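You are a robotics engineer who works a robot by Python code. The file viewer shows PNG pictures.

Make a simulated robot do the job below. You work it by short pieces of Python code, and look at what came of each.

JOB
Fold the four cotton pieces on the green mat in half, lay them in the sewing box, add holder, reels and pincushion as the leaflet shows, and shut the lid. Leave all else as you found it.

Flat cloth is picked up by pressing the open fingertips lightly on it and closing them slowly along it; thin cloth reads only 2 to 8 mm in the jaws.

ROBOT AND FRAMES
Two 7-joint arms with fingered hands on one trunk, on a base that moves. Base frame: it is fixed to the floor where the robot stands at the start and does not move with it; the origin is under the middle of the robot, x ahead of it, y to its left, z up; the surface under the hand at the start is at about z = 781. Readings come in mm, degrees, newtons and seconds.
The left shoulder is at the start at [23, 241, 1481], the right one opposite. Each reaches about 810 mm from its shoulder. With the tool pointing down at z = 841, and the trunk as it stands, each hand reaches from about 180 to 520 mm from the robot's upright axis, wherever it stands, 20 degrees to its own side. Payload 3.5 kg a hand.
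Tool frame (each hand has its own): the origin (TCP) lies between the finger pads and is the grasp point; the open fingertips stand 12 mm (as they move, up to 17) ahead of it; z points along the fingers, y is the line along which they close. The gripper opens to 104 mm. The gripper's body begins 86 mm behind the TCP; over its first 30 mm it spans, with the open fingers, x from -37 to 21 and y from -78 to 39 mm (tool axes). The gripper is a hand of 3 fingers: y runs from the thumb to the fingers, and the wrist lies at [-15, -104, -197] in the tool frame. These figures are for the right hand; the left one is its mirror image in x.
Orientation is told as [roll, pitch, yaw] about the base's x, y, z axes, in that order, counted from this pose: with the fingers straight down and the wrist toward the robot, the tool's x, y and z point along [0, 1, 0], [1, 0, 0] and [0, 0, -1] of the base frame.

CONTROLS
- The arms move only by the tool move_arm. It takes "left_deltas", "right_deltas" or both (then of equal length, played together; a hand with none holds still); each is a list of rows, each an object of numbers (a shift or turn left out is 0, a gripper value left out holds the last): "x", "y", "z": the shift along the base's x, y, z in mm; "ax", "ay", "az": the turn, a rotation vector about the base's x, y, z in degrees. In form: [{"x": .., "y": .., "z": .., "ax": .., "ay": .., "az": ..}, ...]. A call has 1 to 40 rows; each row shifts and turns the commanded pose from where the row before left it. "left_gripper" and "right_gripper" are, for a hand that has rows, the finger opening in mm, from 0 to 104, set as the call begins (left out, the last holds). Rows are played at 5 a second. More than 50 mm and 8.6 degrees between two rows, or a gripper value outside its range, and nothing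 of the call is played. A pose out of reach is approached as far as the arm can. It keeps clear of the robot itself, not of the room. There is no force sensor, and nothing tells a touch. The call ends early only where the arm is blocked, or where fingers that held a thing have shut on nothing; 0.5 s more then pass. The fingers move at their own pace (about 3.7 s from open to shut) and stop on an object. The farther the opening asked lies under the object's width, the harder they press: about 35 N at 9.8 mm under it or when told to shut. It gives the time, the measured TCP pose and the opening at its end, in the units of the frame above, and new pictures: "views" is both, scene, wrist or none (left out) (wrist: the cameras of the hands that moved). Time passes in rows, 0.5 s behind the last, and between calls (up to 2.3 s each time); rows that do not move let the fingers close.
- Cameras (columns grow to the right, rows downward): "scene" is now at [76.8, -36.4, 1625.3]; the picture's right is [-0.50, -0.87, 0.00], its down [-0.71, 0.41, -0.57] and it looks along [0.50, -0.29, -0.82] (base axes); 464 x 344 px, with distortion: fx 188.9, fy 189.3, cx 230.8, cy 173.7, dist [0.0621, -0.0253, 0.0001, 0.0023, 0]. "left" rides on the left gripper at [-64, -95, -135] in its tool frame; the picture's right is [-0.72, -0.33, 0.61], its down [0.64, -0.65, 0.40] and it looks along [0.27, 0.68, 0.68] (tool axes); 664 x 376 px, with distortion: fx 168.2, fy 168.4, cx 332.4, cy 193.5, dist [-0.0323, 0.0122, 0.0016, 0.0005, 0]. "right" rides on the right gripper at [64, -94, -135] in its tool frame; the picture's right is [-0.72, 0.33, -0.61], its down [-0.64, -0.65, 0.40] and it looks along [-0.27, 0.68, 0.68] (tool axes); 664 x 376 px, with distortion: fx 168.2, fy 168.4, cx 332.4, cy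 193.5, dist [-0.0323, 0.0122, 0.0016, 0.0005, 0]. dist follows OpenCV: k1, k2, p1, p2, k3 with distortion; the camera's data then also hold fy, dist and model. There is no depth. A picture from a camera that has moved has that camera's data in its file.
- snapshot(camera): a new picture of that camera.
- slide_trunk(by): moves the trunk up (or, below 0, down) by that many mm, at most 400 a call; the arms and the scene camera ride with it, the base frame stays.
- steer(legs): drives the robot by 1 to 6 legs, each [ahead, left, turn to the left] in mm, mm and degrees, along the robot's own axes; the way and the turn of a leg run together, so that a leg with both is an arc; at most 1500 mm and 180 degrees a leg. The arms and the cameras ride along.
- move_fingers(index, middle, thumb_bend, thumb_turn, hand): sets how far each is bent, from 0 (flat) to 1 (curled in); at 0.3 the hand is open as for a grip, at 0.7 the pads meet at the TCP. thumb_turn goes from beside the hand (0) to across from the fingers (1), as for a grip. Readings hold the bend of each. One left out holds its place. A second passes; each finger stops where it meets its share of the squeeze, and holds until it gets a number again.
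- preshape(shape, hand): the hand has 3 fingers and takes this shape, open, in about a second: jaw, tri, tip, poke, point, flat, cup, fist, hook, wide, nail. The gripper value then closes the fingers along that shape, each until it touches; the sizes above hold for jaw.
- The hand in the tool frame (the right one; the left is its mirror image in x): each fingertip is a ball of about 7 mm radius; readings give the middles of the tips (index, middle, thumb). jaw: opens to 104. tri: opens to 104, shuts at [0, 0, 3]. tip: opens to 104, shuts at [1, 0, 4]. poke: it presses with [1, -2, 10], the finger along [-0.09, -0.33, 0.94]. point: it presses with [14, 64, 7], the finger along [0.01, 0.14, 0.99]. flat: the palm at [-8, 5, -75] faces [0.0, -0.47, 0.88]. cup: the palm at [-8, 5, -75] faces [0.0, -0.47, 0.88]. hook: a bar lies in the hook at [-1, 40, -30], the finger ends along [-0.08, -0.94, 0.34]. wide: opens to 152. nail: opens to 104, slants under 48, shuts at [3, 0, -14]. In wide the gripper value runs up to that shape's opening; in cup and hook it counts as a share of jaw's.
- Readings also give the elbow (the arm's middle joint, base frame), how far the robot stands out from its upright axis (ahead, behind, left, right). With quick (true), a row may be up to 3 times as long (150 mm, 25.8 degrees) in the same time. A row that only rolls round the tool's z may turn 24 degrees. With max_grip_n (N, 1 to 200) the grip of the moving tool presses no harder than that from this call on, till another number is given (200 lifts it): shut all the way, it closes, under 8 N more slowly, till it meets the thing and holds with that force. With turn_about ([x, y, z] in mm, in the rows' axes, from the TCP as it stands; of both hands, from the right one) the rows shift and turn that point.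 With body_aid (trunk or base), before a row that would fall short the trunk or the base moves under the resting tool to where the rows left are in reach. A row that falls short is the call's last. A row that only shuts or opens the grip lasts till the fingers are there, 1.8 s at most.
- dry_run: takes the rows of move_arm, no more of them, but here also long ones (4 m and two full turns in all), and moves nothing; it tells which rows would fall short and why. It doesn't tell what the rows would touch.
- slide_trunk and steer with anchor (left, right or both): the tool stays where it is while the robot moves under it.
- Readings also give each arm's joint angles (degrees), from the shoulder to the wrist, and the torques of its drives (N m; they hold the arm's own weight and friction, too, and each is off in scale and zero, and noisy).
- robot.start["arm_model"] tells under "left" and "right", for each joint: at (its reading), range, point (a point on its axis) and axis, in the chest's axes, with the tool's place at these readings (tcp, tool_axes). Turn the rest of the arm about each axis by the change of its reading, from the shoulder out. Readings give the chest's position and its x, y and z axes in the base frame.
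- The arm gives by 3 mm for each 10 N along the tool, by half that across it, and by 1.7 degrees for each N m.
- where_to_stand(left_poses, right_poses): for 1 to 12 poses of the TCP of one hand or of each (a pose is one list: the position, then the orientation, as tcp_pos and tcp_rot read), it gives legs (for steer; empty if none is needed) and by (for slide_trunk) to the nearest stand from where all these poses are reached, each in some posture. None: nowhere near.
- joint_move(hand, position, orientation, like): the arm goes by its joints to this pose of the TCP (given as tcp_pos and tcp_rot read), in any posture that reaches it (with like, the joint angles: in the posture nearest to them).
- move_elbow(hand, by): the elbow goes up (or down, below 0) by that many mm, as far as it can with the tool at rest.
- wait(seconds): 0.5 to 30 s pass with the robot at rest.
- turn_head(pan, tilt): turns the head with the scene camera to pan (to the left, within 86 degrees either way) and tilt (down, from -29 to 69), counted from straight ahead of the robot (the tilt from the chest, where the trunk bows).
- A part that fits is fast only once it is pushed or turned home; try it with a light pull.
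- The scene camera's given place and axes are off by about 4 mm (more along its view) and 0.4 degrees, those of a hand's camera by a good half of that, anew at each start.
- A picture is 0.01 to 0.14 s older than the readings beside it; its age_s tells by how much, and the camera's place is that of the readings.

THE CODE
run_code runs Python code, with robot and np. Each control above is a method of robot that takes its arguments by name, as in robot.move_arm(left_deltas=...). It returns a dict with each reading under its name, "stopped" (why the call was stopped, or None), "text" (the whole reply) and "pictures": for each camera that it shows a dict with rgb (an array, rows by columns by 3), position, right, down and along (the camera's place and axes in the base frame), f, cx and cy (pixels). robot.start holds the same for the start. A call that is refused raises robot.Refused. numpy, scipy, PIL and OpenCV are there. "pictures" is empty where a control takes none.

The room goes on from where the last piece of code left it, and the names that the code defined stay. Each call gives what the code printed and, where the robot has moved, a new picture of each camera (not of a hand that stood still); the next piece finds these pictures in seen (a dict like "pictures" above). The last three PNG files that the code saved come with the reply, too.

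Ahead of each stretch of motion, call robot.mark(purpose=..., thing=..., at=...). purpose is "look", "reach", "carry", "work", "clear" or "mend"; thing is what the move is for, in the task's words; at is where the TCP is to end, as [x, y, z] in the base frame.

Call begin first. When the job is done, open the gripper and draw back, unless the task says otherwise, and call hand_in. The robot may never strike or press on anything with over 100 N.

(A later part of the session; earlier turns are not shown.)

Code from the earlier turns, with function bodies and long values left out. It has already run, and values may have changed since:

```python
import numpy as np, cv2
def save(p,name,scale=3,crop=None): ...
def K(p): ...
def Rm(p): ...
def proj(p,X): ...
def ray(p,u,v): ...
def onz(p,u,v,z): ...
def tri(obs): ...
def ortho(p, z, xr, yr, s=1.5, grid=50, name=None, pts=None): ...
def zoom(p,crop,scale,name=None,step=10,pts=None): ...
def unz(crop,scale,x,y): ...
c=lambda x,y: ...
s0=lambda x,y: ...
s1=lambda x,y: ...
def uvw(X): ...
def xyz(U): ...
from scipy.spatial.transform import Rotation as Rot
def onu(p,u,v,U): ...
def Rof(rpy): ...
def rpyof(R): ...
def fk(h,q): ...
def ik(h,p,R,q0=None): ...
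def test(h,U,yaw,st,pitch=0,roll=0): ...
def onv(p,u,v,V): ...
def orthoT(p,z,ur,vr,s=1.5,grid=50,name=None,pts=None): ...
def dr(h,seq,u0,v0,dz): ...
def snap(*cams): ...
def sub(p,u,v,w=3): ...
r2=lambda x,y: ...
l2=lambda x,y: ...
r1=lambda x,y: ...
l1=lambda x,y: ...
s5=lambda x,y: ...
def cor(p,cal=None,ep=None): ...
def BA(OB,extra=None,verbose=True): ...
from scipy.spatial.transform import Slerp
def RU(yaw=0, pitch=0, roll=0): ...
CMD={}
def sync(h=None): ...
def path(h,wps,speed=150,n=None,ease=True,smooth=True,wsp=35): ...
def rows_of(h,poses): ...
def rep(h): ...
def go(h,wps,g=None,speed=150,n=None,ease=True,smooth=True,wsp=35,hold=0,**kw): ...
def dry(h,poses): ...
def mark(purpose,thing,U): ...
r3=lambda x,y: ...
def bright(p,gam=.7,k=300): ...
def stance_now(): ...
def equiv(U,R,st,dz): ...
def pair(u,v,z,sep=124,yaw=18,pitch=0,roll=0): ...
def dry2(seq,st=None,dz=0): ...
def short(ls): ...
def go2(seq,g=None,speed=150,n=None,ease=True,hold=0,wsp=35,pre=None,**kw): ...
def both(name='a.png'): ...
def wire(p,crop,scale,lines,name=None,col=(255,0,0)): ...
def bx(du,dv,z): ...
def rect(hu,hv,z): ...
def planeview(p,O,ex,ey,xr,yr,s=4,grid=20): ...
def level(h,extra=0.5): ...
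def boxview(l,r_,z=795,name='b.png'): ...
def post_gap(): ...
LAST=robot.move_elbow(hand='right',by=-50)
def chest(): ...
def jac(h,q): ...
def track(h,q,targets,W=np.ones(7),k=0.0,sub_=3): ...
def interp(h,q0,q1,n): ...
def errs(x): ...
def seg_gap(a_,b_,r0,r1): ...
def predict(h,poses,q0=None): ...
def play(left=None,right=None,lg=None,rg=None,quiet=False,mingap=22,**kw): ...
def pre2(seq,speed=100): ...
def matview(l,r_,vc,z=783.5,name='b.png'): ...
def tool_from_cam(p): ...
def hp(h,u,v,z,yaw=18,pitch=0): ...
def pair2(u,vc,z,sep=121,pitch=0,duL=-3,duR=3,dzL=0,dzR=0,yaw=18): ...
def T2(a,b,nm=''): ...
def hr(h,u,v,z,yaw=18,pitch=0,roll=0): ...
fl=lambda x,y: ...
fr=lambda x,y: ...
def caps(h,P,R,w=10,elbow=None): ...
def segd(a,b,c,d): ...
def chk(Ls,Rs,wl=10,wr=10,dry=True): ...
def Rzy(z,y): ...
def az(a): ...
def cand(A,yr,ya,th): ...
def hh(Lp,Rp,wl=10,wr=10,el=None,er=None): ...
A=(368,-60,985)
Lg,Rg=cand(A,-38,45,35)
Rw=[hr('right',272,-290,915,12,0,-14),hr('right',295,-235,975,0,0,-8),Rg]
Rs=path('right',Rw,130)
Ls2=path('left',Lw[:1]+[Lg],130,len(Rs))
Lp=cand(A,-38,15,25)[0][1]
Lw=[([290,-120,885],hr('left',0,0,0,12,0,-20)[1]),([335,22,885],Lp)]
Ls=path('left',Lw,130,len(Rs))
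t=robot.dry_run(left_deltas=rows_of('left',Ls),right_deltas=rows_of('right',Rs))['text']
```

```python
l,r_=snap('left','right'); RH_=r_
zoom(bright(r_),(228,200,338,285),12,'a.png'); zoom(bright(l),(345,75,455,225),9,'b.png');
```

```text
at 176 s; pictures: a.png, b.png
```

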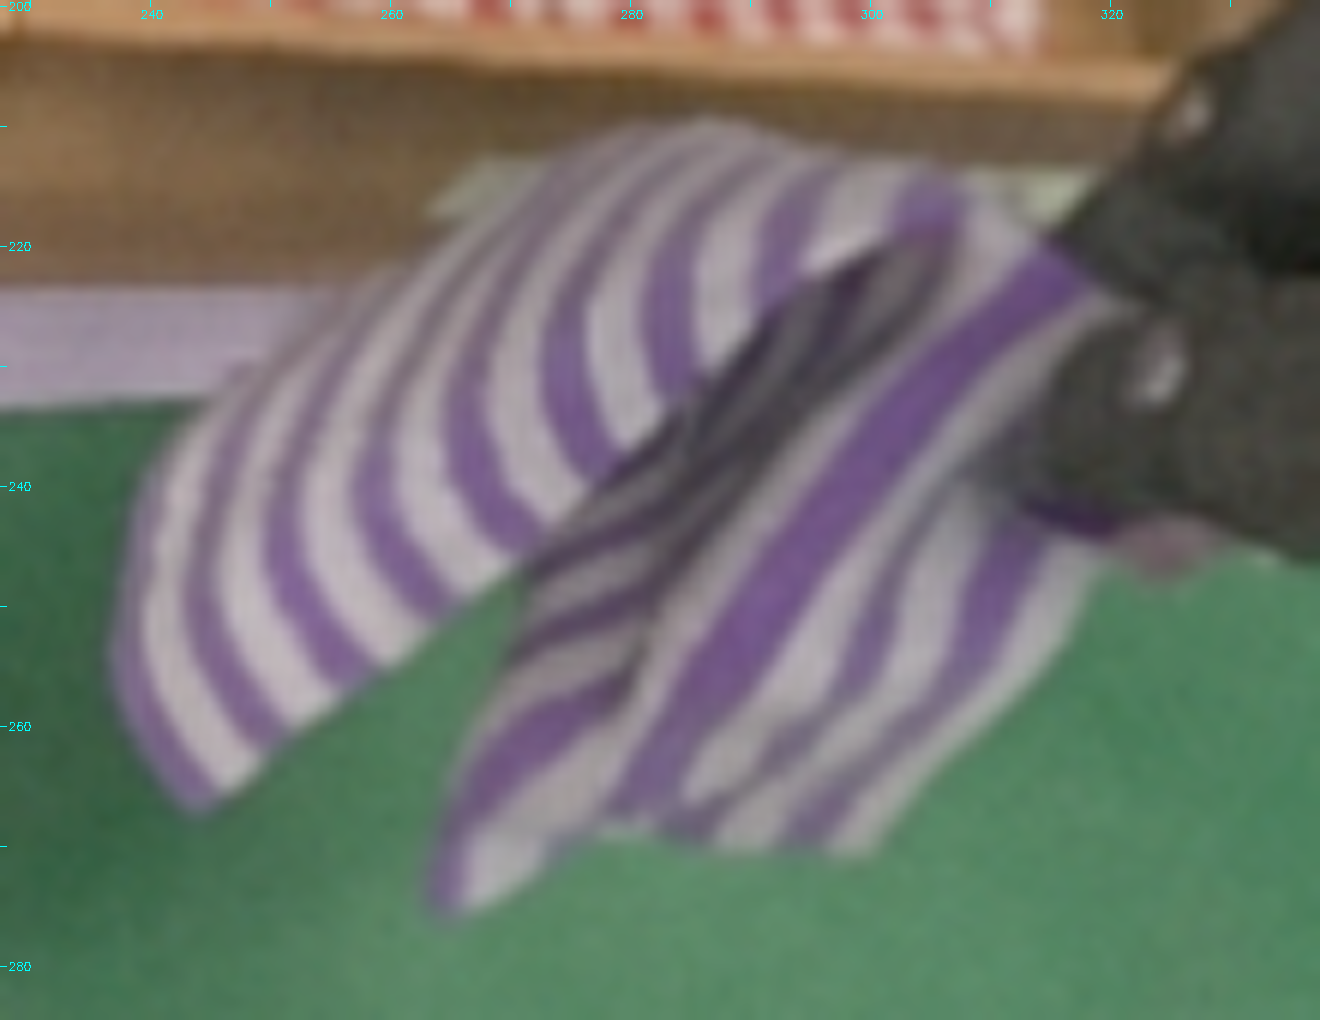

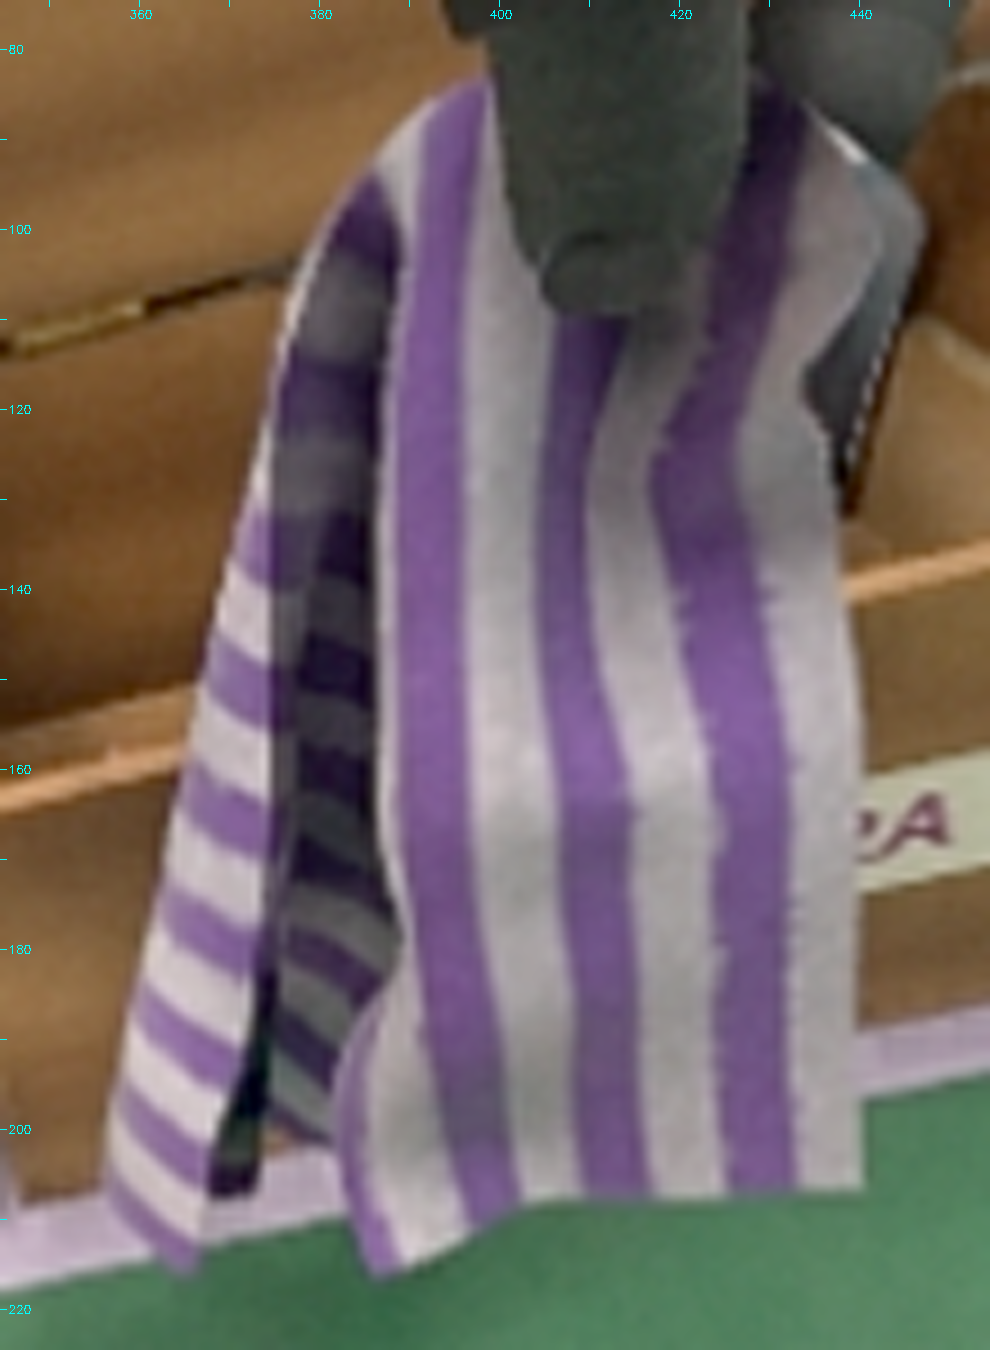

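```python
cl,cr=cor(l),cor(r_)
fl=lambda x,y: (345+x/9-.5,75+y/9-.5); fr=lambda x,y:(228+x/12-.5,200+y/12-.5)
S_={}
for nm,a,b in (('C',(195,1277),(203,818)),('s2',(210,1168),(282,738)),('s3',(235,1068),(368,675)),('s4',(253,962),(452,607)),('s5',(268,835),(540,537)),('s6',(270,708),(612,468)),('s7',(272,560),(693,392)),('flute',(385,1280),(448,920)),('NR',(865,1188),(875,855))):
    S_[nm]=T2(fl(*a),fr(*b),nm)
def epi(Eg,Er):
    Er=np.array(Er,float); Ei=np.array([Er[i]+(Er[i+1]-Er[i])*t for i in range(len(Er)-1) for t in np.linspace(0,1,15)])
    for a in Eg:
        res=[tri([(cl,*fl(*a)),(cr,*fr(*b))]) for b in Ei]; k=np.argmin([np.abs(z[1]).sum() for z in res]); print(a,Ei[k].round(),uvw(res[k][0]).round(1),res[k][1])
print('s2 stripe'); epi([(180,1148),(150,1125),(120,1095)],[(282,738),(235,680),(205,610),(203,540),(225,450),(280,350)])
print('s3 stripe'); epi([(200,1050),(165,1025),(138,1000)],[(368,675),(320,630),(285,570),(283,500),(300,420),(345,330)])
print('s5 stripe'); epi([(240,822),(210,803),(188,785)],[(540,537),(495,500),(468,450),(468,390),(490,320),(530,240)])
```

```text
C [345.1  -7.  877.8] [array([ 0.3, -0.2]), array([-0.4,  0.2])]
s2 [350.6 -11.3 890.7] [array([ 0.3, -0.2]), array([-0.4,  0.2])]
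s3 [354.3 -16.1 902.7] [array([ 0.4, -0.2]), array([-0.4,  0.2])]
s4 [358.3 -20.2 914.6] [array([ 0.6, -0.4]), array([-0.7,  0.2])]
s5 [361.9 -23.7 928.4] [array([ 0.8, -0.5]), array([-0.8,  0.3])]
s6 [365.3 -25.7 941.2] [array([ 0.8, -0.6]), array([-0.8,  0.2])]
s7 [368.7 -27.7 954.8] [array([ 0.9, -0.7]), array([-0.8,  0.2])]
flute [331. -26. 892.] [array([ 0.7, -0.5]), array([-0.7,  0.3])]
NR [329.1 -72.9 893.9] [array([ 0.9, -0.5]), array([-0.6,  0.2])]
s2 stripe
(180, 1148) [235. 680.] [357.3  -8.4 886.7] [array([-0.,  0.]), array([0., 0.])]
(150, 1125) [207. 615.] [364.2  -6.  883.8] [array([ 0.3, -0.2]), array([-0.3,  0.1])]
(120, 1095) [209. 620.] [362.2  -3.6 893.4] [array([ 0.6, -0.4]), array([-0.7,  0.3])]
s3 stripe
(200, 1050) [320. 630.] [359.4 -12.7 900.9] [array([-0.,  0.]), array([-0.,  0.])]
(165, 1025) [285. 570.] [365.6  -9.8 899.5] [array([ 0.1, -0. ]), array([-0.1,  0. ])]
(138, 1000) [288. 574.] [363.9  -7.7 906.7] [array([ 0.4, -0.3]), array([-0.5,  0.2])]
s5 stripe
(240, 822) [493. 496.] [366.4 -21.1 926.6] [array([0., 0.]), array([-0.,  0.])]
(210, 803) [468. 450.] [370.9 -19.  926.3] [array([ 0.1, -0. ]), array([-0.1,  0. ])]
(188, 785) [468. 450.] [369.9 -17.2 930.4] [array([ 0.4, -0.3]), array([-0.5,  0.1])]
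at 176 s; pictures: none, as the robot has not moved
```

```python
print([ (k,v) for k,v in LAST.items() if 'allow' in k])
def Lori(ya,th,up=0):
    zz=az(ya-90)*np.sin(np.radians(th))+np.array([0,0,-1])*np.cos(np.radians(th))
    return Rzy(zz,az(ya)*np.cos(np.radians(up))+np.array([0,0,np.sin(np.radians(up))]))
def tcp_from_thumb(T,R,w):
    return np.array(T)-uvw(R@np.array([0,-(w/2+8),3]))
for ya,th in ((65,55),(62,48),(58,45),(55,40),(50,45)):
    R=Lori(ya,th); w=36
    Lw=[(tcp_from_thumb(T,R,w),R) for T in ([325,2,900],[341,-18.5,893],[353,-22,891])]
    Ls=path('left',Lw,60); print(ya,th,Lw[-1][0].round()); chk(Ls,[CMD['right']],40,5)
```

```text
[("left joints allow a turn about the tool's z of", [240.0, -50.0]), ("right joints allow a turn about the tool's z of", [0.0, -270.0])]
65 55 [362.   3. 893.]
n 15 hh (17, 'cam', 'forearm') [32, 30, 27, 25, 22, 20, 19, 18, 18, 17, 17, 20, 26, 29, 31]
post 180 elbows [ 163.  260. 1000.] [  94. -140. 1016.] q [  20.    2.  -77.   93.  -47. -109.  162.] [  23.   -8.  -44.  114.  -30. -115.   52.]
["left hand would fall short: row 5, 6, 7, 8, 9, 10 (row 5: the arm would meet the robot's body; short by 1.0 mm and 3.0 degrees; another posture of the arm reaches the last pose; with body_aid the robot looks for a place from which the rows are in reach)"]
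62 48 [363.   2. 893.]
n 14 hh (14, 'cam', 'forearm') [32, 30, 26, 23, 20, 18, 16, 15, 14, 15, 20, 26, 30, 32]
post 180 elbows [ 174.  263. 1003.] [  94. -140. 1016.] q [  22.    4.  -76.   97.  -40. -110.  155.] [  23.   -8.  -44.  114.  -30. -115.   52.]
["left hand would fall short: row 6, 7, 8, 9 (row 6: the arm would meet the robot's body; short by 2.0 mm and 7.0 degrees; another posture of the arm reaches the last pose; with body_aid the robot looks for a place from which the rows are in reach)"]
58 45 [365.   1. 893.]
n 13 hh (15, 'cam', 'forearm') [32, 29, 25, 22, 19, 17, 16, 15, 15, 19, 26, 31, 32]
post 180 elbows [ 182.  271. 1005.] [  94. -140. 1016.] q [  23.    5.  -76.  100.  -37. -109.  151.] [  23.   -8.  -44.  114.  -30. -115.   52.]
["left hand would fall short: row 6, 7, 8 (row 6: the arm would meet the robot's body; short by 1.0 mm and 7.0 degrees; another posture of the arm reaches the last pose; with body_aid the robot looks for a place from which the rows are in reach)"]
55 40 [366.   0. 893.]
n 12 hh (15, 'cam', 'forearm') [32, 28, 24, 20, 17, 16, 15, 16, 20, 28, 31, 28]
post 180 elbows [ 192.  273. 1008.] [  94. -140. 1016.] q [  24.    6.  -75.  102.  -32. -110.  146.] [  23.   -8.  -44.  114.  -30. -115.   52.]
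["left hand would fall short: row 6, 7 (row 6: the arm would meet the robot's body; short by 1.0 mm and 5.0 degrees; another posture of the arm reaches the last pose; with body_aid the robot looks for a place from which the rows are in reach)"]
50 45 [368.  -1. 893.]
n 12 hh (18, 'cam', 'forearm') [32, 29, 26, 23, 21, 19, 18, 18, 20, 26, 30, 32]
post 180 elbows [ 192.  295. 1007.] [  94. -140. 1016.] q [  24.   10.  -77.  105.  -35. -103.  148.] [  23.   -8.  -44.  114.  -30. -115.   52.]
["left hand would fall short: row 6, 7 (row 6: the arm would meet the robot's body; short by 2.0 mm and 7.0 degrees; another posture of the arm reaches the last pose; with body_aid the robot looks for a place from which the rows are in reach)"]
at 176 s; pictures: scene
```

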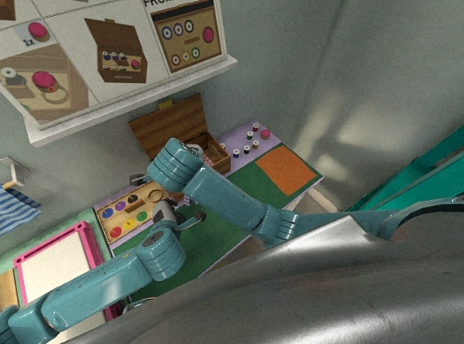

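```python
def plan(sh,ya,th,w=36):
    sh=np.array(sh,float); R=Lori(ya,th)
    Lw=[(tcp_from_thumb(np.array(T)+sh,R,w),R) for T in ([330,-2,898],[341,-18.5,893],[353,-22,891])]
    Ls=path('left',Lw,60); Rs=path('right',[(uvw(CMD['right'][0])+sh,None)],n=5)
    return Lw,Ls,Rs
for sh in ((20,0,0),(20,-15,0),(25,0,15),(25,15,0)):
    for ya,th in ((65,55),(60,48)):
        Lw,Ls,Rs=plan(sh,ya,th); print(sh,ya,th); chk(Ls,Rs,40,5)
```

```text
(20, 0, 0) 65 55
n 14 hh (21, 'cam', 'forearm') [32, 29, 26, 24, 23, 22, 21, 21, 22, 23, 24, 30, 33, 35]
post 180 elbows [ 173.  259. 1003.] [ 107. -138. 1022.] q [  21.    3.  -75.   92.  -45. -107.  162.] [  25.   -9.  -42.  109.  -28. -113.   53.]
['every row is in reach']
(20, 0, 0) 60 48
n 13 hh (19, 'cam', 'forearm') [32, 28, 25, 22, 20, 19, 19, 19, 21, 23, 29, 33, 35]
post 180 elbows [ 186.  269. 1006.] [ 107. -138. 1022.] q [  23.    5.  -75.   97.  -38. -107.  154.] [  25.   -9.  -42.  109.  -28. -113.   53.]
['every row is in reach']
(20, -15, 0) 65 55
n 14 hh (21, 'cam', 'forearm') [32, 31, 29, 27, 25, 23, 22, 21, 21, 21, 23, 29, 33, 34]
post 180 elbows [ 172.  244. 1005.] [ 105. -148. 1020.] q [  22.    0.  -76.   89.  -45. -107.  162.] [  25.   -7.  -41.  111.  -27. -113.   51.]
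['every row is in reach']
(20, -15, 0) 60 48
n 13 hh (19, 'cam', 'forearm') [32, 30, 27, 24, 22, 20, 19, 19, 20, 23, 29, 33, 35]
post 180 elbows [ 185.  254. 1008.] [ 105. -148. 1020.] q [  24.    2.  -75.   94.  -38. -106.  154.] [  25.   -7.  -41.  111.  -27. -113.   51.]
['every row is in reach']
(25, 0, 15) 65 55
n 14 hh (16, 'cam', 'forearm') [32, 30, 27, 24, 22, 19, 17, 16, 16, 17, 19, 24, 28, 30]
post 180 elbows [ 179.  259. 1005.] [ 118. -135. 1029.] q [  23.    3.  -75.   95.  -44. -109.  160.] [  28.  -10.  -42.  109.  -28. -115.   51.]
["left hand would fall short: row 6, 7, 8 (row 6: the arm would meet the robot's body; short by 5.0 mm and 6.0 degrees; another posture of the arm reaches the last pose; with body_aid the robot looks for a place from which the rows are in reach)"]
(25, 0, 15) 60 48
n 13 hh (15, 'cam', 'forearm') [32, 29, 25, 21, 18, 16, 15, 15, 16, 19, 25, 29, 31]
post 180 elbows [ 192.  268. 1009.] [ 118. -135. 1029.] q [  25.    5.  -74.  100.  -37. -108.  152.] [  28.  -10.  -42.  109.  -28. -115.   51.]
['every row is in reach']
(25, 15, 0) 65 55
n 14 hh (23, 'cam', 'forearm') [31, 29, 26, 24, 23, 23, 23, 23, 24, 25, 27, 32, 35, 36]
post 180 elbows [ 175.  274. 1002.] [ 112. -128. 1027.] q [  21.    6.  -75.   95.  -45. -107.  161.] [  26.  -11.  -44.  106.  -29. -113.   54.]
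['every row is in reach']
(25, 15, 0) 60 48
n 13 hh (21, 'cam', 'forearm') [31, 28, 25, 23, 21, 21, 21, 22, 23, 25, 31, 35, 37]
post 180 elbows [ 188.  284. 1006.] [ 112. -128. 1027.] q [  23.    8.  -74.  100.  -38. -106.  153.] [  26.  -11.  -44.  106.  -29. -113.   54.]
['every row is in reach']
at 176 s; pictures: scene
```

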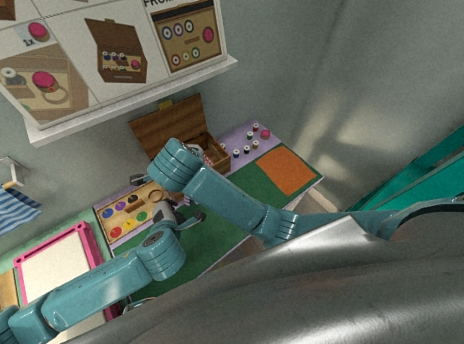

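```python
Lw,Ls,Rs=plan((20,0,0),65,55)
mark('reach','striped cotton piece, left end of the crease',Lw[-1][0])
Ls=path('left',Lw[:1],60); Rs=path('right',[(uvw(CMD['right'][0])+[20,0,0],None)],n=len(Ls)-2)
q=play(left=Ls,right=Rs,lg=36)
l,r_=snap('left','right')
zoom(bright(r_),(200,190,340,330),8,'a.png'); zoom(bright(l),(290,130,440,300),7,'b.png');
```

```text
t=178.6 left: U=[358.8  21.7 899.4] err=[ 0.  -0.9 -0.3] rot_err=[ 0.1 -0.   0. ] w=35.9 elbowU=[114. 275. 988.] tips=[[-6.0, 25.1, 3.9], [11.2, 24.8, 4.1], [0.0, -26.0, 2.8]] tq=[3.37, -3.66, 0.42, 4.89, -0.93, -0.03, 0.01] q=[8.8, 2.7, -66.6, 98.9, -58.2, -101.4, 153.6] stop=None
t=178.6 right: U=[388.4 -59.9 984.7] err=[ 0.4  0.1 -0.3] rot_err=[ 0.1 -0.2  0. ] w=0.0 elbowU=[ 115. -154. 1025.] tips=[[7.4, 1.8, 4.9], [-11.2, 0.3, 5.5], [-0.3, -9.8, 4.5]] tq=[8.1, -4.72, 1.65, 4.14, -0.44, 0.34, 0.06] q=[27.9, -6.3, -45.0, 109.4, -24.3, -114.7, 56.5] stop=None
at 179 s; pictures: scene, right, left, a.png, b.png
```

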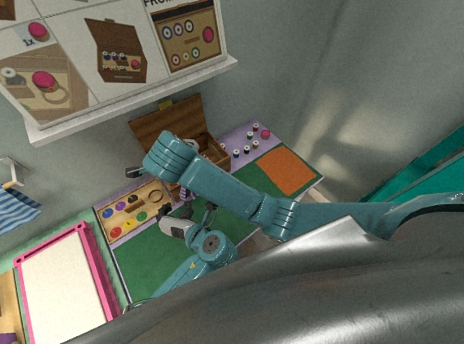

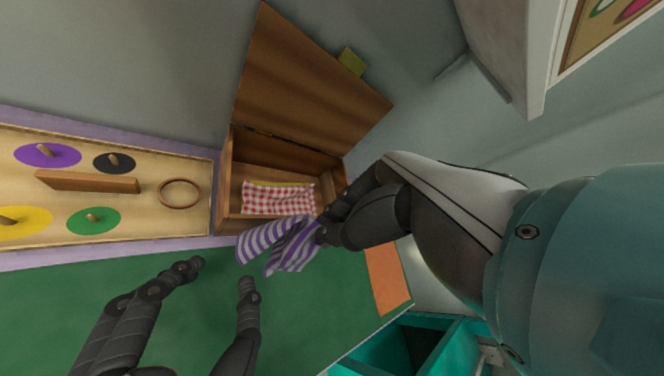

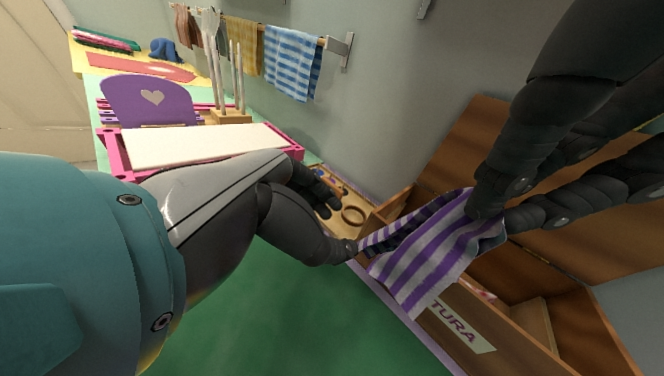

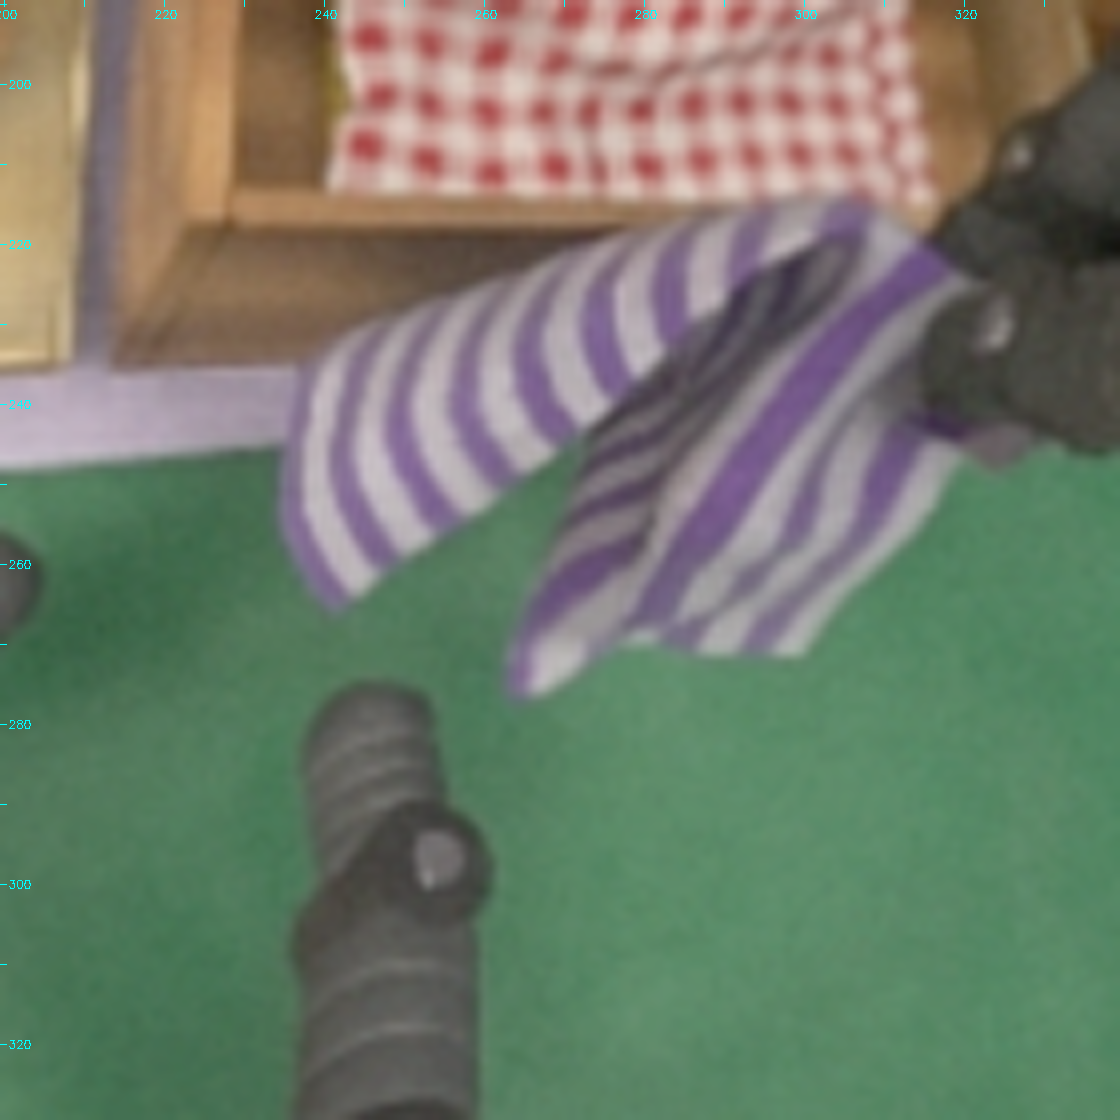

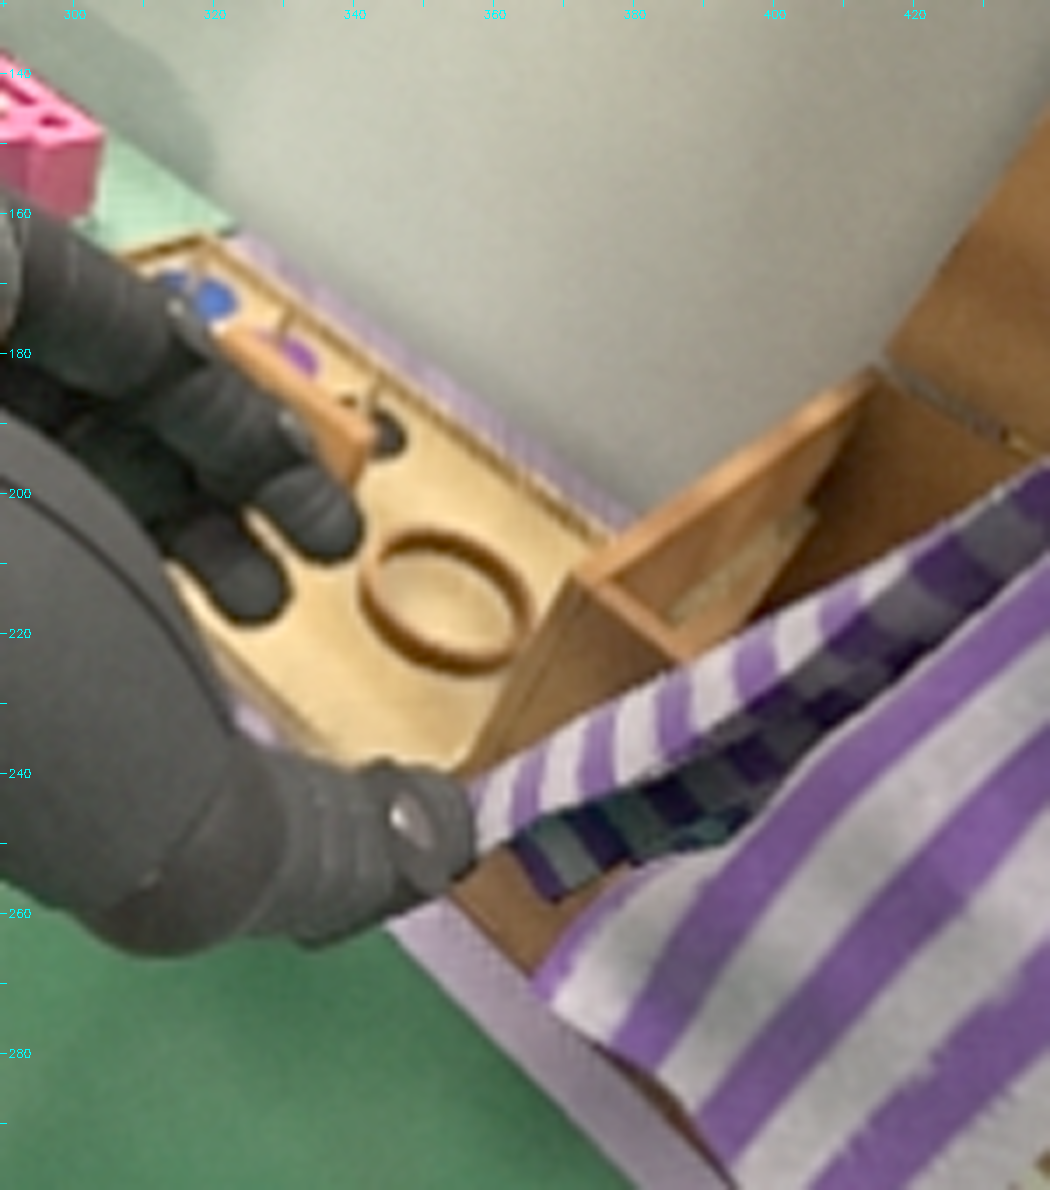

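```python
R=Lori(65,55)
Lw=[(tcp_from_thumb(T,R,36),R) for T in ([361,-17.5,893],[371,-21,891],[378,-18.5,890])]
Ls=path('left',Lw,45); chk(Ls,[CMD['right']],36,5)
q=play(left=Ls)
l,r_=snap('left','right')
zoom(bright(r_),(200,190,340,330),8,'a.png'); zoom(bright(l),(290,130,440,300),7,'b.png');
```

```text
n 6 hh (25, 'cam', 'forearm') [25, 25, 28, 32, 36, 39]
post 180 elbows [129. 257. 992.] [ 116. -154. 1025.] q [ 12.   0. -64.  92. -56. -98. 155.] [  28.   -6.  -45.  109.  -24. -115.   56.]
['every row is in reach']
t=180.2 left: U=[386.3   5.8 891.4] err=[-0.5 -0.3 -0.3] rot_err=[ 0.1  0.  -0.1] w=36.0 elbowU=[127. 256. 992.] tips=[[-6.0, 25.1, 3.9], [11.2, 24.8, 4.1], [0.0, -26.0, 2.8]] tq=[4.84, -4.64, 0.97, 4.52, -0.77, 0.14, -0.03] q=[11.9, -0.2, -64.0, 92.3, -56.2, -97.8, 154.4] stop=None
at 181 s; pictures: scene, left, a.png, b.png
```

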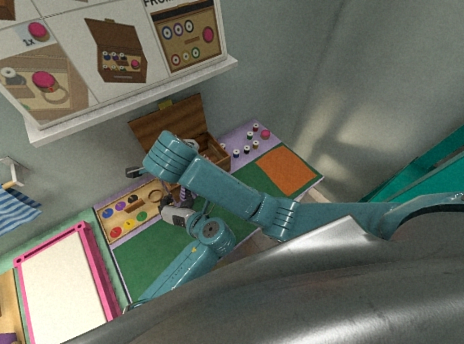

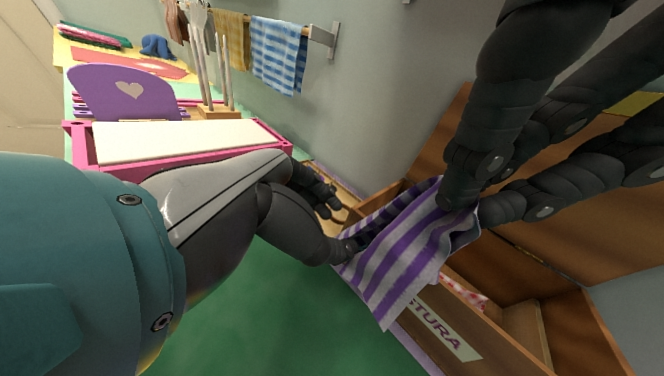

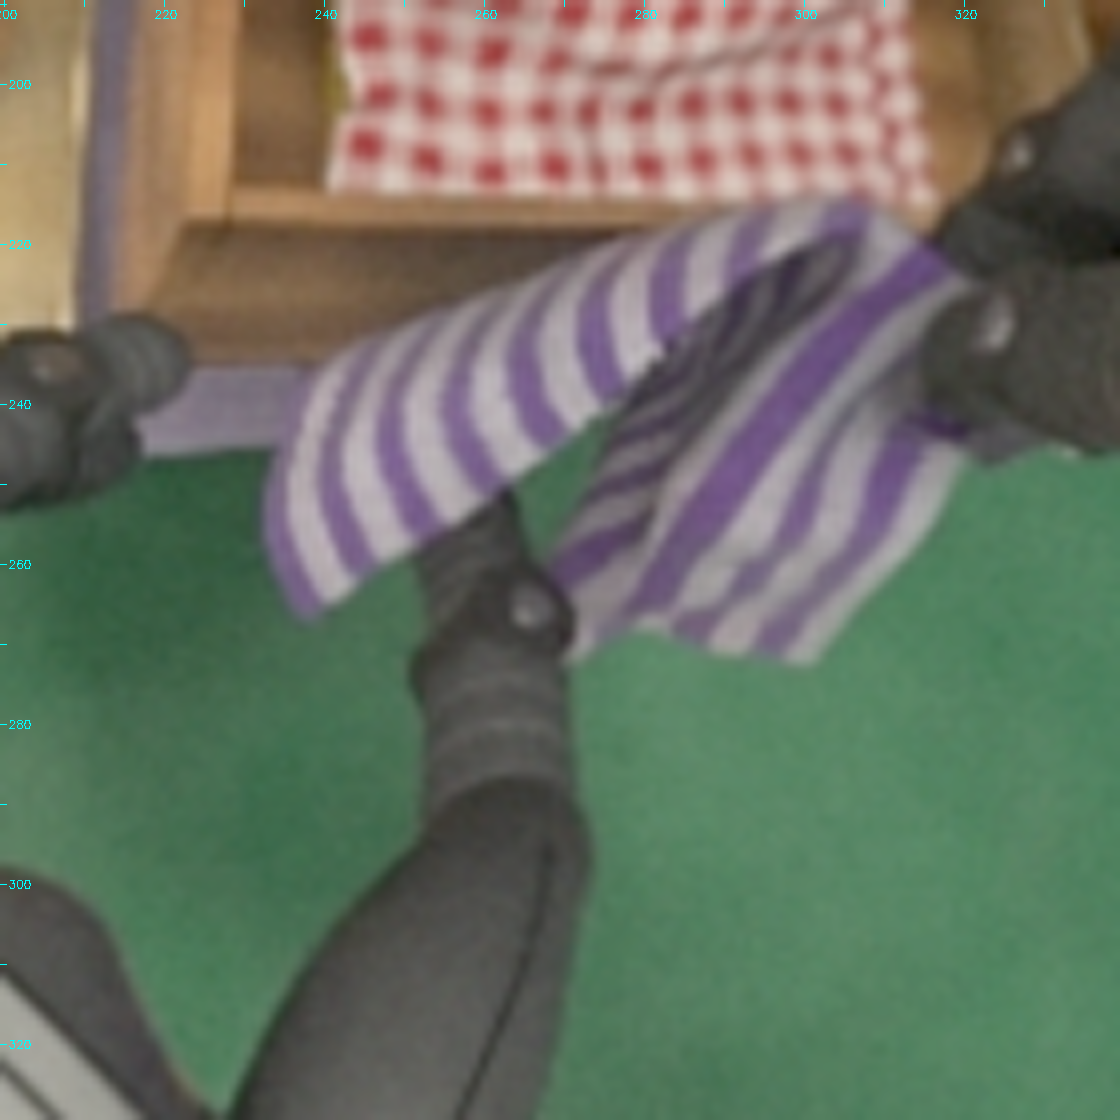

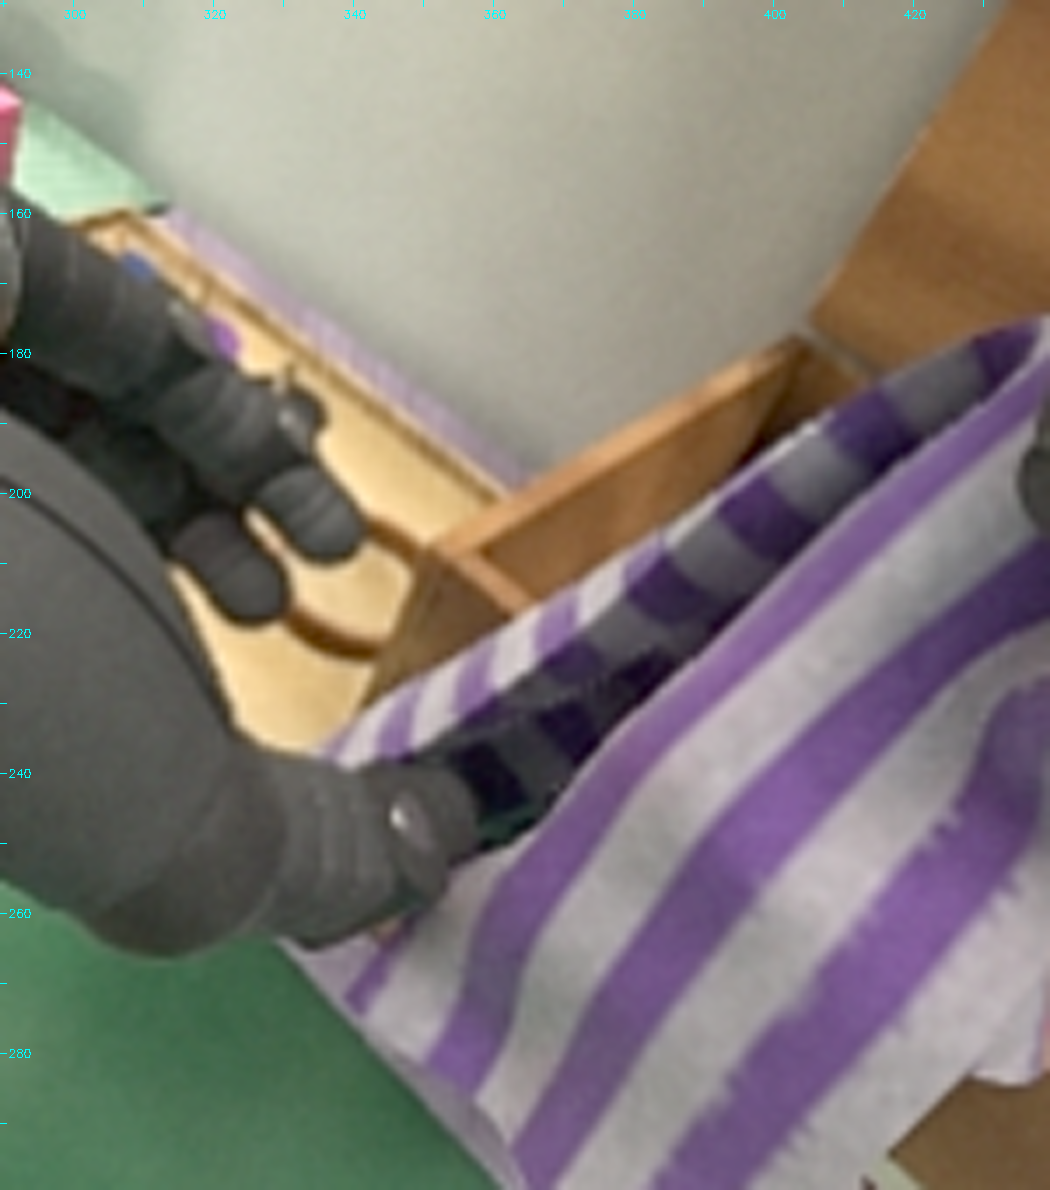

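```python
U0=uvw(CMD['left'][0]); U1=U0+uvw(R@np.array([0,-11,3.]))
q=go('left',[(U1,None)],n=6,hold=6,g=0,max_grip_n=7)
l,r_=snap('left','right')
zoom(bright(r_),(200,190,340,330),8,'a.png'); zoom(bright(l),(290,130,440,300),7,'b.png');
```

```text
t=183.1 left: U=[384.4  -5.1 889.8] err=[ 0.1 -0.2 -0.2] rot_err=[ 0.1 -0.   0. ] w=0.0 elbowU=[133. 247. 994.] tips=[[-6.3, 4.1, 4.8], [11.2, 2.5, 5.3], [1.4, -7.1, 4.8]] tq=[4.45, -5.29, 0.65, 4.82, -0.85, 0.01, -0.01] q=[13.6, -1.5, -65.9, 89.7, -55.0, -99.1, 156.0] stop=None
at 183 s; pictures: scene, left, a.png, b.png
```

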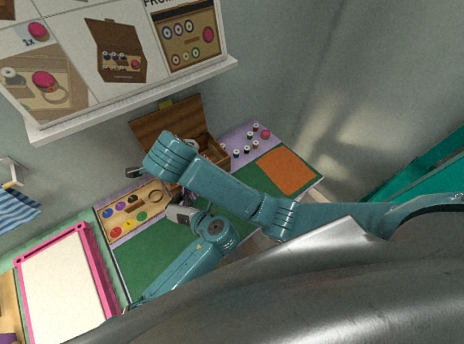

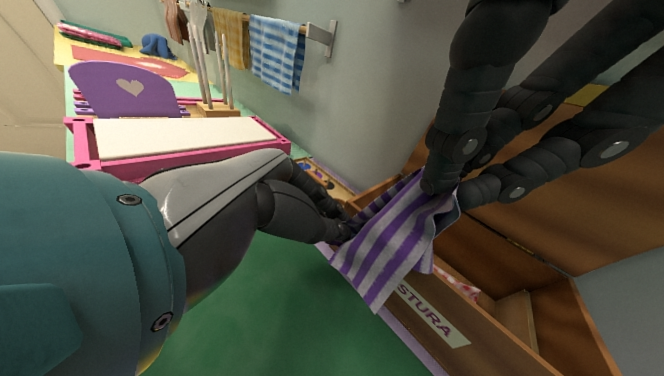

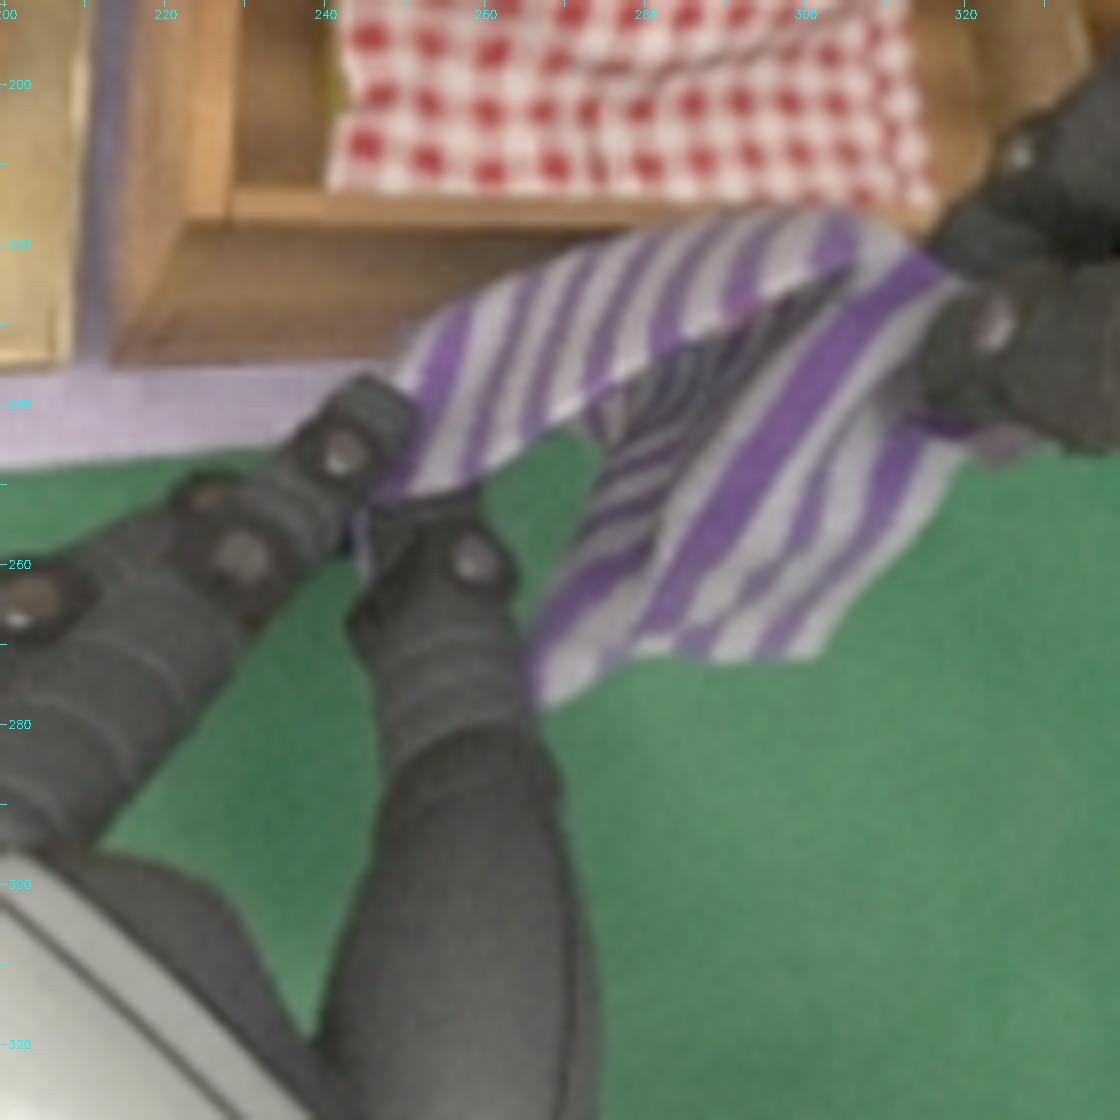

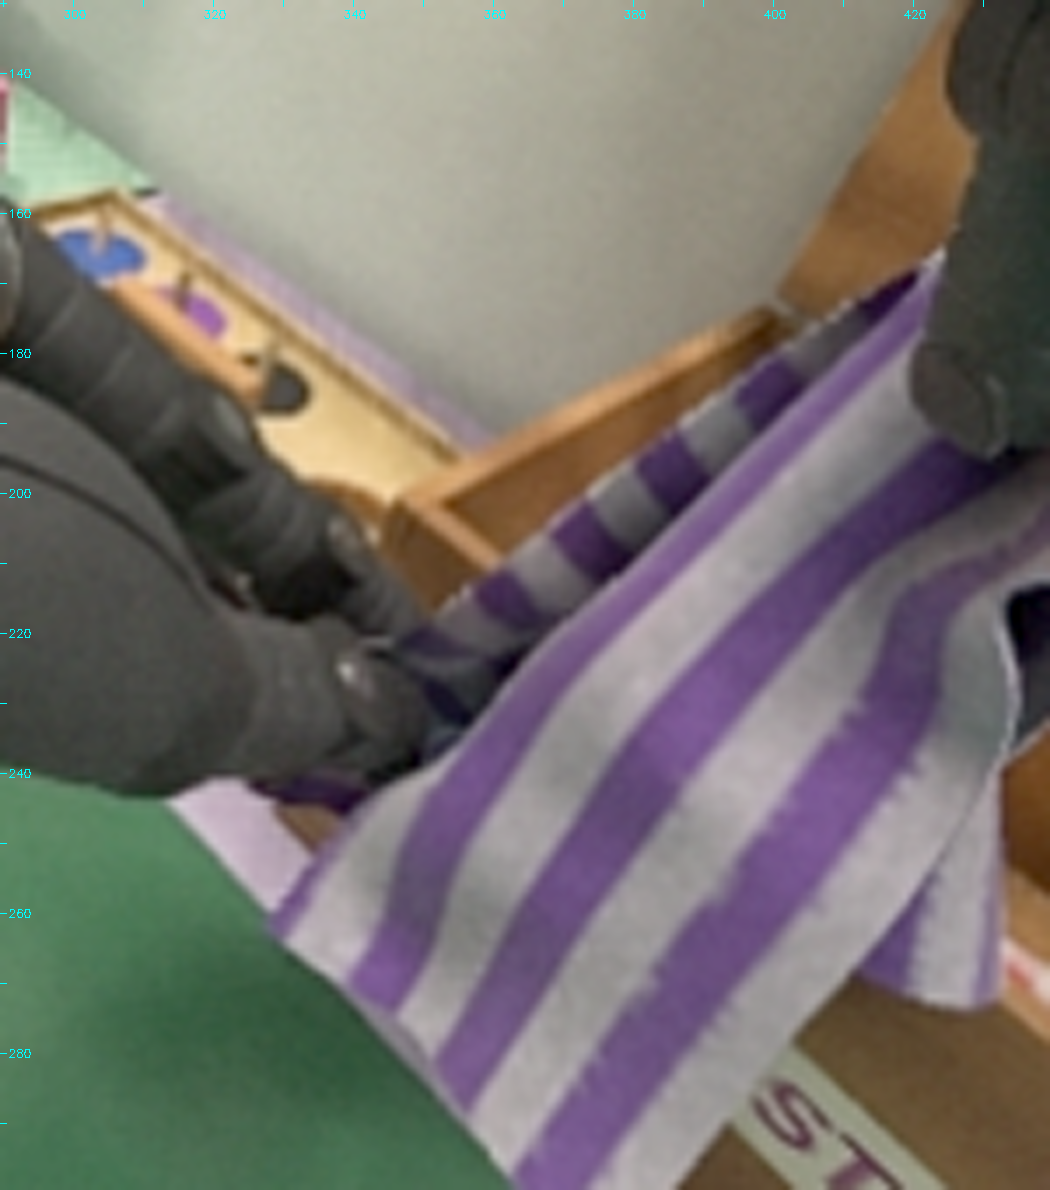

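```python
def swing(n=20,endU=(290,-105.5,905),sep=117,aR=0.75,aL=0.9,bulge=10):
    PL0,RL0=CMD['left']; PR0,RR0=CMD['right']; L0_,R0_=uvw(PL0),uvw(PR0)
    e=pair2(endU[0],endU[1],endU[2],sep,0,0,3)
    c0=(L0_+R0_)/2; c1=(np.array(e[0][0])+np.array(e[1][0]))/2; d0=L0_-R0_; d1=np.array(e[0][0])-np.array(e[1][0])
    ss=lambda x: (lambda x:x*x*(3-2*x))(np.clip(x,0,1))
    SL=Slerp([0,1],Rot.from_matrix([RL0,e[0][1]])); SR=Slerp([0,1],Rot.from_matrix([RR0,e[1][1]]))
    Ls=[];Rs=[]
    for s in np.arange(1,n+1)/n:
        a=ss((s-0.1)/0.9); d=d0/np.linalg.norm(d0)*(1-a)+d1/np.linalg.norm(d1)*a; d=d/np.linalg.norm(d)*(np.linalg.norm(d0)*(1-ss(s*1.5))+np.linalg.norm(d1)*ss(s*1.5))
        b=ss(s); c=c0+(c1-c0)*np.array([ss((s-.25)/.75),b,b])+[0,0,bulge*np.sin(np.pi*b)]
        Ls.append((xyz(c+d/2),SL(ss(s/aL)).as_matrix())); Rs.append((xyz(c-d/2),SR(ss(s/aR)).as_matrix()))
    return Ls,Rs
for aR,aL in ((.75,.9),(1,.8),(.9,.7)):
    Ls,Rs=swing(22,aR=aR,aL=aL); print(aR,aL,max(np.linalg.norm([z['ax'],z['ay'],z['az']]) for z in rows_of('left',Ls))); chk(Ls,Rs,3,3)
```

```text
0.75 0.9 7.310566188743523
n 22 hh (7, 'cam', 'cam') [37, 38, 40, 42, 44, 48, 52, 54, 46, 39, 29, 20, 14, 11, 10, 9, 8, 8, 8, 7, 7, 7]
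post 17 elbows [ 233.  267. 1028.] [ -42. -336. 1034.] q [  33.    7.  -77.  113.   -5. -102.   72.] [  5.  35. -28. 130.  25. -73.  13.]
['every row is in reach']
1 0.8 8.22652453956104
n 22 hh (-4, 'cam', 'cam') [37, 38, 39, 40, 41, 43, 46, 48, 39, 27, 19, 15, 12, 3, -3, -4, -3, 0, 2, 5, 7, 7]
post 8 elbows [ 235.  267. 1029.] [ -39. -346. 1040.] q [  34.    7.  -78.  113.   -5. -102.   73.] [  6.  37. -30. 130.  25. -72.  15.]
['every row is in reach']
0.9 0.7 9.402722212210675
n 22 hh (2, 'cam', 'cam') [37, 38, 39, 40, 42, 45, 48, 40, 26, 16, 11, 13, 9, 4, 2, 2, 4, 6, 7, 7, 7, 7]
post 11 elbows [ 237.  267. 1031.] [ -40. -342. 1037.] q [  34.    7.  -78.  113.   -4. -102.   74.] [  6.  36. -29. 130.  25. -72.  14.]
['every row is in reach']
at 183 s; pictures: scene
```

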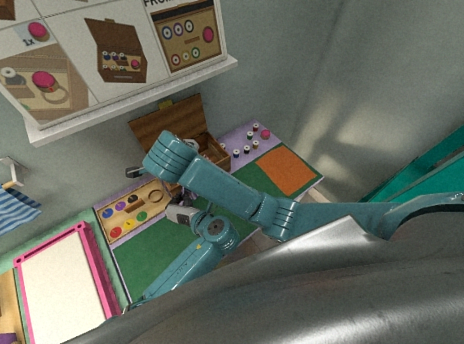

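```python
def swing(n=20,endU=(290,-105.5,905),sep=117,aR=0.75,aL=0.9,bulge=10,yaw=20):
    PL0,RL0=CMD['left']; PR0,RR0=CMD['right']; L0_,R0_=uvw(PL0),uvw(PR0)
    e=pair2(endU[0],endU[1],endU[2],sep,0,0,3,yaw=yaw)
    c0=(L0_+R0_)/2; c1=(np.array(e[0][0])+np.array(e[1][0]))/2; d0=L0_-R0_; d1=np.array(e[0][0])-np.array(e[1][0])
    ss=lambda x: (lambda x:x*x*(3-2*x))(np.clip(x,0,1))
    SL=Slerp([0,1],Rot.from_matrix([RL0,e[0][1]])); SR=Slerp([0,1],Rot.from_matrix([RR0,e[1][1]]))
    Ls=[];Rs=[]
    for s in np.arange(1,n+1)/n:
        a=ss((s-0.1)/0.9); d=d0/np.linalg.norm(d0)*(1-a)+d1/np.linalg.norm(d1)*a; d=d/np.linalg.norm(d)*(np.linalg.norm(d0)*(1-ss(s*1.5))+np.linalg.norm(d1)*ss(s*1.5))
        b=ss(s); c=c0+(c1-c0)*np.array([ss((s-.25)/.75),b,b])+[0,0,bulge*np.sin(np.pi*b)]
        Ls.append((xyz(c+d/2),SL(ss(s/aL)).as_matrix())); Rs.append((xyz(c-d/2),SR(ss(s/aR)).as_matrix()))
    return Ls,Rs
Ls,Rs=swing(21,(355,-70,935),117,.75,.9,5); chk(Ls,Rs,3,3)
t=robot.dry_run(left_deltas=rows_of('left',Ls),right_deltas=rows_of('right',Rs))['text']
if 'every row is in reach' in t and min(z[0] for z in predict('right',Rs))>35:
    mark('work','fold striped cotton piece',[355,-70,935])
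    q=play(left=Ls,right=Rs)
    l,r_=both()
```

```text
n 21 hh (15, 'cam', 'cam') [38, 38, 40, 42, 45, 49, 54, 53, 44, 34, 25, 18, 16, 16, 16, 16, 15, 15, 15, 15, 15]
post 55 elbows [ 273.  308. 1055.] [  38. -301. 1023.] q [ 40.  16. -70. 118.   6. -98.  67.] [ 19.  24. -32. 121.  25. -81.  10.]
['every row is in reach']
post gap 55
t=187.7 left: U=[355.6 -12.7 935.4] err=[ 0.6 -1.2  0.4] rot_err=[-0.2 -0.   0.1] w=0.0 elbowU=[ 272.  306. 1054.] tips=[[-6.3, 4.1, 4.8], [11.2, 2.5, 5.3], [1.5, -7.8, 3.9]] tq=[8.1, -1.41, 4.01, 3.34, -0.57, -0.1, -0.03] q=[40.0, 15.8, -69.9, 117.3, 5.9, -98.3, 66.9] stop=None
t=187.7 right: U=[ 358.3 -128.7  935.5] err=[ 0.3 -0.2  0.5] rot_err=[-0.1 -0.  -0.2] w=0.0 elbowU=[  49. -332. 1045.] tips=[[7.3, 1.8, 3.5], [-11.0, 1.1, 3.8], [-1.0, -9.6, 3.3]] tq=[7.6, 2.66, 4.48, 3.9, -0.44, 0.41, -0.03] q=[24.8, 30.3, -40.1, 121.1, 27.7, -77.8, 18.4] stop=None
at 188 s; pictures: scene, right, left, a.png
```

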